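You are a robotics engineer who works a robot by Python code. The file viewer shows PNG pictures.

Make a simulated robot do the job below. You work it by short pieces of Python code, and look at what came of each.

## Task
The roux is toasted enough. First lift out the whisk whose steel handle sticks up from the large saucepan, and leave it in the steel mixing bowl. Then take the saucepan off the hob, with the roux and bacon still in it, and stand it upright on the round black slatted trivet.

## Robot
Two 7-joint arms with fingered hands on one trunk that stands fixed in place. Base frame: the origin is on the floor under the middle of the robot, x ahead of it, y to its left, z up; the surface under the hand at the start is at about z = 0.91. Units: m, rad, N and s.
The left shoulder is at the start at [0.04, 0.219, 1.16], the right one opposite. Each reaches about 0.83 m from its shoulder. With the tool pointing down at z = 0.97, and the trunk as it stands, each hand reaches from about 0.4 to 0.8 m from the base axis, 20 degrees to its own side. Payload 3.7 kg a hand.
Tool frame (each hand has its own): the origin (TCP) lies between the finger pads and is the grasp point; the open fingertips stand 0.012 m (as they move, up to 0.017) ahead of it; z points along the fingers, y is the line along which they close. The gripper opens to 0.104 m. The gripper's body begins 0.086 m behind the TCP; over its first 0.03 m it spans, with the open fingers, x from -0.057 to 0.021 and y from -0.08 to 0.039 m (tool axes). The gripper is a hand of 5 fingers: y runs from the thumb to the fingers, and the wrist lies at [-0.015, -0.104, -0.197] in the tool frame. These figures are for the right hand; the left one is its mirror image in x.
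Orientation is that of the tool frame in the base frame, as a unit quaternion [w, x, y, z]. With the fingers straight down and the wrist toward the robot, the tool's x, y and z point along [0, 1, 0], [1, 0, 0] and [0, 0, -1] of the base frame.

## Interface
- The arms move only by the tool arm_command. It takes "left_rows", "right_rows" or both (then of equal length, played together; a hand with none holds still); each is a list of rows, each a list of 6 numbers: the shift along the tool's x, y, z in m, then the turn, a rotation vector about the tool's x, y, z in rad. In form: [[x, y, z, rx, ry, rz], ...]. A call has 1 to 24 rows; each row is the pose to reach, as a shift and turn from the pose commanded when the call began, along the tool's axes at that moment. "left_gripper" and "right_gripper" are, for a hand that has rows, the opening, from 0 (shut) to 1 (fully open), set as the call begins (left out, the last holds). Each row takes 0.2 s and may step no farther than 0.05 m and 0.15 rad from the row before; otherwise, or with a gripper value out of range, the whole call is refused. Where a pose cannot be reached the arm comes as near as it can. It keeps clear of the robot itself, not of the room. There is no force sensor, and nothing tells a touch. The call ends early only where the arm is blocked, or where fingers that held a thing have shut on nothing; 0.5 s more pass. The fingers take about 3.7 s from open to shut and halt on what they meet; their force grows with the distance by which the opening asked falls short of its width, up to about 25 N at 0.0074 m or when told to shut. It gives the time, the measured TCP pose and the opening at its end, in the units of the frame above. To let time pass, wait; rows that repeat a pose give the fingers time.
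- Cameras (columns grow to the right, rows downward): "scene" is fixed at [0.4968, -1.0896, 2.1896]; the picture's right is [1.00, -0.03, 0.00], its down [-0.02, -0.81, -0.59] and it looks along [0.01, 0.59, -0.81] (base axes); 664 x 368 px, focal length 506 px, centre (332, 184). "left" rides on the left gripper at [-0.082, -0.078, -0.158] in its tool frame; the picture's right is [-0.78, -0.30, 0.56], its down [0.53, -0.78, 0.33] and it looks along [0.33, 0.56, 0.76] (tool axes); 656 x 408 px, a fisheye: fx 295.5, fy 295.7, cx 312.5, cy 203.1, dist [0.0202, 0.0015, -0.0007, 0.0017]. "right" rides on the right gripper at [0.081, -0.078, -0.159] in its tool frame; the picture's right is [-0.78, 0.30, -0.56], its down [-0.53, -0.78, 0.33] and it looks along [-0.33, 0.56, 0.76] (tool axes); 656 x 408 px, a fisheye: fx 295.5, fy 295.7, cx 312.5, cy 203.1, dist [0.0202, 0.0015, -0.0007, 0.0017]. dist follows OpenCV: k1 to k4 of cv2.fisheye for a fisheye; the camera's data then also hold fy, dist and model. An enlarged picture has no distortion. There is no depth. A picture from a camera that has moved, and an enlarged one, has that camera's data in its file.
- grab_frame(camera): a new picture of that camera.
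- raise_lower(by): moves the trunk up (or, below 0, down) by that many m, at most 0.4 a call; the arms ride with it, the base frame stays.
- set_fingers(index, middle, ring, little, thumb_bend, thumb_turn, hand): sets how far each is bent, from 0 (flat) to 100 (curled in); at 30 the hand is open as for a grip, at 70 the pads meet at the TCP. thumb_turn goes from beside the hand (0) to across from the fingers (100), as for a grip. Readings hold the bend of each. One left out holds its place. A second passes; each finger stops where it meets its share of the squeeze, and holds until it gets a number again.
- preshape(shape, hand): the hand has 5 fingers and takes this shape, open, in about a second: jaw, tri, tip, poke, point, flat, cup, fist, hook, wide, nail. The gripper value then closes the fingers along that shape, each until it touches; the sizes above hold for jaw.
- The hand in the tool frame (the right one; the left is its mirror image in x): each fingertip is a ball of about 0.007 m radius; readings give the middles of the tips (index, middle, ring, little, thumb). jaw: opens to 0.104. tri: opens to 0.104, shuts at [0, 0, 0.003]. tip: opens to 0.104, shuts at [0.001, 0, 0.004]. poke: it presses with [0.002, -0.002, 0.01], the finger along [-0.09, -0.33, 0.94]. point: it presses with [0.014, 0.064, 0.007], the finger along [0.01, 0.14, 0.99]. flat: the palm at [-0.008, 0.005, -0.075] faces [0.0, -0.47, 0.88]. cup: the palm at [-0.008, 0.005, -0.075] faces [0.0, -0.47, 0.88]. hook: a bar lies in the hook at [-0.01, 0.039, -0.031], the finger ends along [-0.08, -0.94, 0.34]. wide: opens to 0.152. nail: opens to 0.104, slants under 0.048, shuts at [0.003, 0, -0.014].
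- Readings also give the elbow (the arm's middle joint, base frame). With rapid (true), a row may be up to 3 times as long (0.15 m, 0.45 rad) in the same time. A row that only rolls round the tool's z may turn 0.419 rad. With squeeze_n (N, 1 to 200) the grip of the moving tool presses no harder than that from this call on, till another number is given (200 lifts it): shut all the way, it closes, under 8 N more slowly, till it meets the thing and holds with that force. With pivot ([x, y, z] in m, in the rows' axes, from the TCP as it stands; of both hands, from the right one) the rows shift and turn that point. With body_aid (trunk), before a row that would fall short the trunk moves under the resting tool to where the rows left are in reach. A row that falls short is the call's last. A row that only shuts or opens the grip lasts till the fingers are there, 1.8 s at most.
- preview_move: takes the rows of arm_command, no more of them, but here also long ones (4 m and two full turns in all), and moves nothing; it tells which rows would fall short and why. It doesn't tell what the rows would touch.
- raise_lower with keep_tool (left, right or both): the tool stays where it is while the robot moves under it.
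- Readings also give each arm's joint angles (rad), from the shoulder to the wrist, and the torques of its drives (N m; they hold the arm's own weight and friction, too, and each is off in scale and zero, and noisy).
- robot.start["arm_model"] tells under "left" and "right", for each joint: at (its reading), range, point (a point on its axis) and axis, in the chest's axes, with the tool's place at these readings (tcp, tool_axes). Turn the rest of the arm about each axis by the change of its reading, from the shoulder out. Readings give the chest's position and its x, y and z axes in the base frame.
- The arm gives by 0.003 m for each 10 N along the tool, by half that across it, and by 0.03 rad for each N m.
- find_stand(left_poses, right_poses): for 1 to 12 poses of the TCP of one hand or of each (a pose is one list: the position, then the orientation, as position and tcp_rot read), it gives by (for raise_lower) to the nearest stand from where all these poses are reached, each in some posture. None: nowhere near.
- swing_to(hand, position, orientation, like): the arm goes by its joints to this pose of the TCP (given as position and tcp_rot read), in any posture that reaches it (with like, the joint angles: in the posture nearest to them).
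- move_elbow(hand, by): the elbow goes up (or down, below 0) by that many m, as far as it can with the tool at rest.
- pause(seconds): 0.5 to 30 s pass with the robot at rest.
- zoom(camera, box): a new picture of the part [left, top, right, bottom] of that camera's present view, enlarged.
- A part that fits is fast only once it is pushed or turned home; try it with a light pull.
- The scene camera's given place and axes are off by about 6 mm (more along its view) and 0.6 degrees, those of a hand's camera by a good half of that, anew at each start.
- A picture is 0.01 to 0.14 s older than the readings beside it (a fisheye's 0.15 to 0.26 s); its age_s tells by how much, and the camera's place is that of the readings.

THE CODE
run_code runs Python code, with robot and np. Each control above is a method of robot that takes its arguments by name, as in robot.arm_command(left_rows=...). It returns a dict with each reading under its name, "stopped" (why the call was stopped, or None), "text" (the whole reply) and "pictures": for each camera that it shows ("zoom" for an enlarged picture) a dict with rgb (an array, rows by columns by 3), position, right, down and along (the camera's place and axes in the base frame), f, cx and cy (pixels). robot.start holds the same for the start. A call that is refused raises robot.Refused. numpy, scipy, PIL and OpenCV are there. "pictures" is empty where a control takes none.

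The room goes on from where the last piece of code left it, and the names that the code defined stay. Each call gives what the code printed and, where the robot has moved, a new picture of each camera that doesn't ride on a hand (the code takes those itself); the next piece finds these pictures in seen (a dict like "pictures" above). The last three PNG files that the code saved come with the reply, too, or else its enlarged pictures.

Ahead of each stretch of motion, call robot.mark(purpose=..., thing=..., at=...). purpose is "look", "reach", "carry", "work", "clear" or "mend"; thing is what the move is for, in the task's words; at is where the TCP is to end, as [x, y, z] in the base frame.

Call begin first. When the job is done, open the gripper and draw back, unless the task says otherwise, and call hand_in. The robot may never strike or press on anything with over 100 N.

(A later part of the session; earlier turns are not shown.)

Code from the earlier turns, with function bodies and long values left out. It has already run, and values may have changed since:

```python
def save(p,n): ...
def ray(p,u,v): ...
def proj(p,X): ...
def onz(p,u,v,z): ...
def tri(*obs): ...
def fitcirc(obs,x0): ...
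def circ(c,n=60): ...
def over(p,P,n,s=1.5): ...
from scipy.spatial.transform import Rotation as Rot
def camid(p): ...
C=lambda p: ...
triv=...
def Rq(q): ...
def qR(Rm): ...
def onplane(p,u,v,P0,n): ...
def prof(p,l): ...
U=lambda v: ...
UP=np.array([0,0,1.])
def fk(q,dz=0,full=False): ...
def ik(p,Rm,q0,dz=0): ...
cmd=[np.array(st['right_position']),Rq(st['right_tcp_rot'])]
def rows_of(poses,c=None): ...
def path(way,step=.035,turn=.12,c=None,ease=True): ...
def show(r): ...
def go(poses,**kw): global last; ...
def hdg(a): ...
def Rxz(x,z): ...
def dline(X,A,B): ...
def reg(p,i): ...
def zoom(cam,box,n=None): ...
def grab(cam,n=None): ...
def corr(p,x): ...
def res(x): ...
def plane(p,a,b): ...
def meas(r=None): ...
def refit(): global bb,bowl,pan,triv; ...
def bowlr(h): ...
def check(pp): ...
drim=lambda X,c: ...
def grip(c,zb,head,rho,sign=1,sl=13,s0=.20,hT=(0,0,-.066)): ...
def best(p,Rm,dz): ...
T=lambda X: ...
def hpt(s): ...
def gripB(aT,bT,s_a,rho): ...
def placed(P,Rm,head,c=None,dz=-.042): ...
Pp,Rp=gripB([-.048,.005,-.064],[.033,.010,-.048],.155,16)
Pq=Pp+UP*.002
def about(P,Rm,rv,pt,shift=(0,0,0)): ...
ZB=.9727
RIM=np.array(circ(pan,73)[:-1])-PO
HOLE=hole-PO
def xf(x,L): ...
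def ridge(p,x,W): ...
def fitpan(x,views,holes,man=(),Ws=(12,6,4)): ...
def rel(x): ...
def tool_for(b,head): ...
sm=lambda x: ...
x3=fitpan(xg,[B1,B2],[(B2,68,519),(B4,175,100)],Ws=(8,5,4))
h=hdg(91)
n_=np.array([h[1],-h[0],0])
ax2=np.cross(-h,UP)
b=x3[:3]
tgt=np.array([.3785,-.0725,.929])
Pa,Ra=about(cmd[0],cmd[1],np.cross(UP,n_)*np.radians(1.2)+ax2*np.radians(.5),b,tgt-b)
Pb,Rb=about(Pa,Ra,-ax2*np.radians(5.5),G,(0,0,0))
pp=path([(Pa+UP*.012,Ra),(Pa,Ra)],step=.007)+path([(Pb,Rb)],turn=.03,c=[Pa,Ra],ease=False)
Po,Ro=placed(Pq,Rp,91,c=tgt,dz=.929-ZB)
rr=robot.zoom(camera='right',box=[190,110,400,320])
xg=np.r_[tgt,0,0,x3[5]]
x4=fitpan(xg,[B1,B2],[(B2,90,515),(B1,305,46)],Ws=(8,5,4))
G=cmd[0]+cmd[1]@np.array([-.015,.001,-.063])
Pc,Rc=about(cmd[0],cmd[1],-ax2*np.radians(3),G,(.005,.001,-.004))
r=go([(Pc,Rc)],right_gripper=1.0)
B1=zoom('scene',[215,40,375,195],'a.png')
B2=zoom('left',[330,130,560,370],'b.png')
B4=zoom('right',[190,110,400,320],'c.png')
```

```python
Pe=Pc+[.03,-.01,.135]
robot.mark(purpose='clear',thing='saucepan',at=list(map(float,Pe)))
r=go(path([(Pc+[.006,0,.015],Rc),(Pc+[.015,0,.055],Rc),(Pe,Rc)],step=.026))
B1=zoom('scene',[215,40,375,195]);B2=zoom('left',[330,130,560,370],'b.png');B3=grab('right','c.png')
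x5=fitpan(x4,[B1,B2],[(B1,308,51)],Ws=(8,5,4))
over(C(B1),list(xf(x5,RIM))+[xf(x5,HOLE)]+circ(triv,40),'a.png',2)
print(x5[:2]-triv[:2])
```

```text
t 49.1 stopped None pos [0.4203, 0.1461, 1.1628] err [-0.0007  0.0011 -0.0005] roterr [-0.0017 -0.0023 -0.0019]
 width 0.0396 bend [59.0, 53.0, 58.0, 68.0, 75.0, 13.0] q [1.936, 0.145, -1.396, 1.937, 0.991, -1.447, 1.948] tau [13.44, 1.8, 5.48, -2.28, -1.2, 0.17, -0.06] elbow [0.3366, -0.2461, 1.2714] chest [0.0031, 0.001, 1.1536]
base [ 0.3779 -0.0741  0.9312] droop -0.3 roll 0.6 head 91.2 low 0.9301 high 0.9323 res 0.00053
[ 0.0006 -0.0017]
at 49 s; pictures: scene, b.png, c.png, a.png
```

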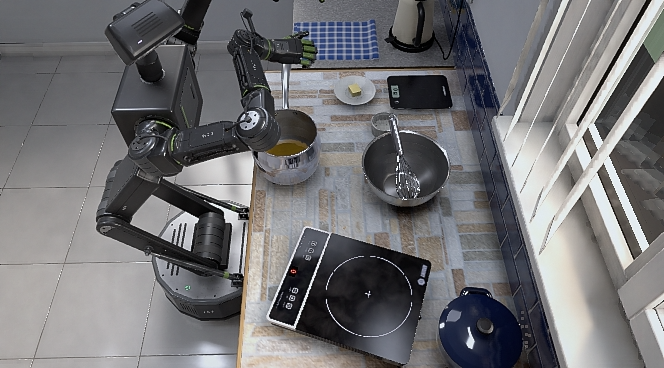

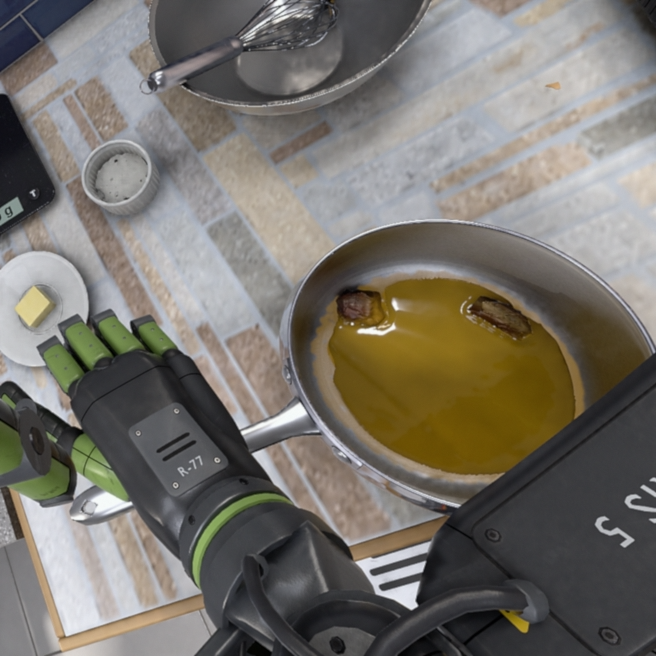

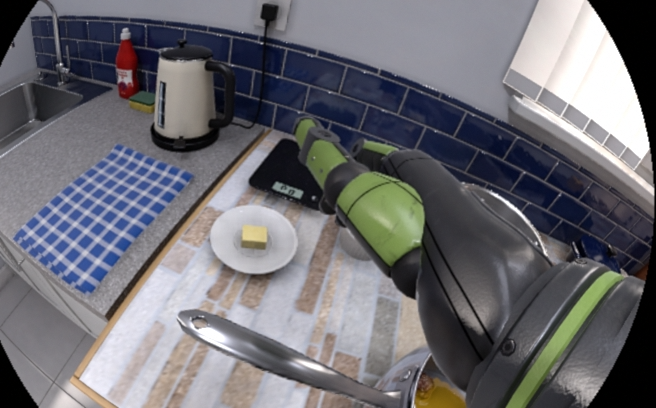

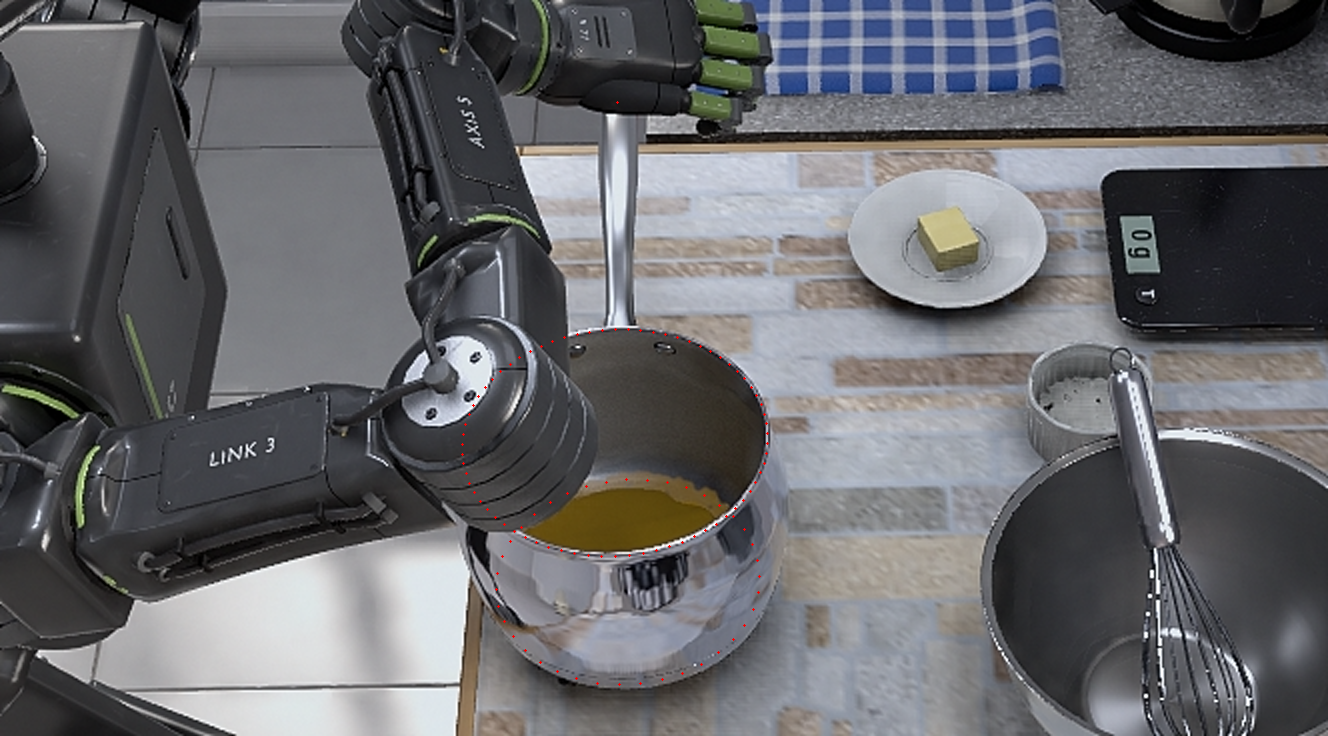

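Request:
hand_in()

```text
Handed in.
```

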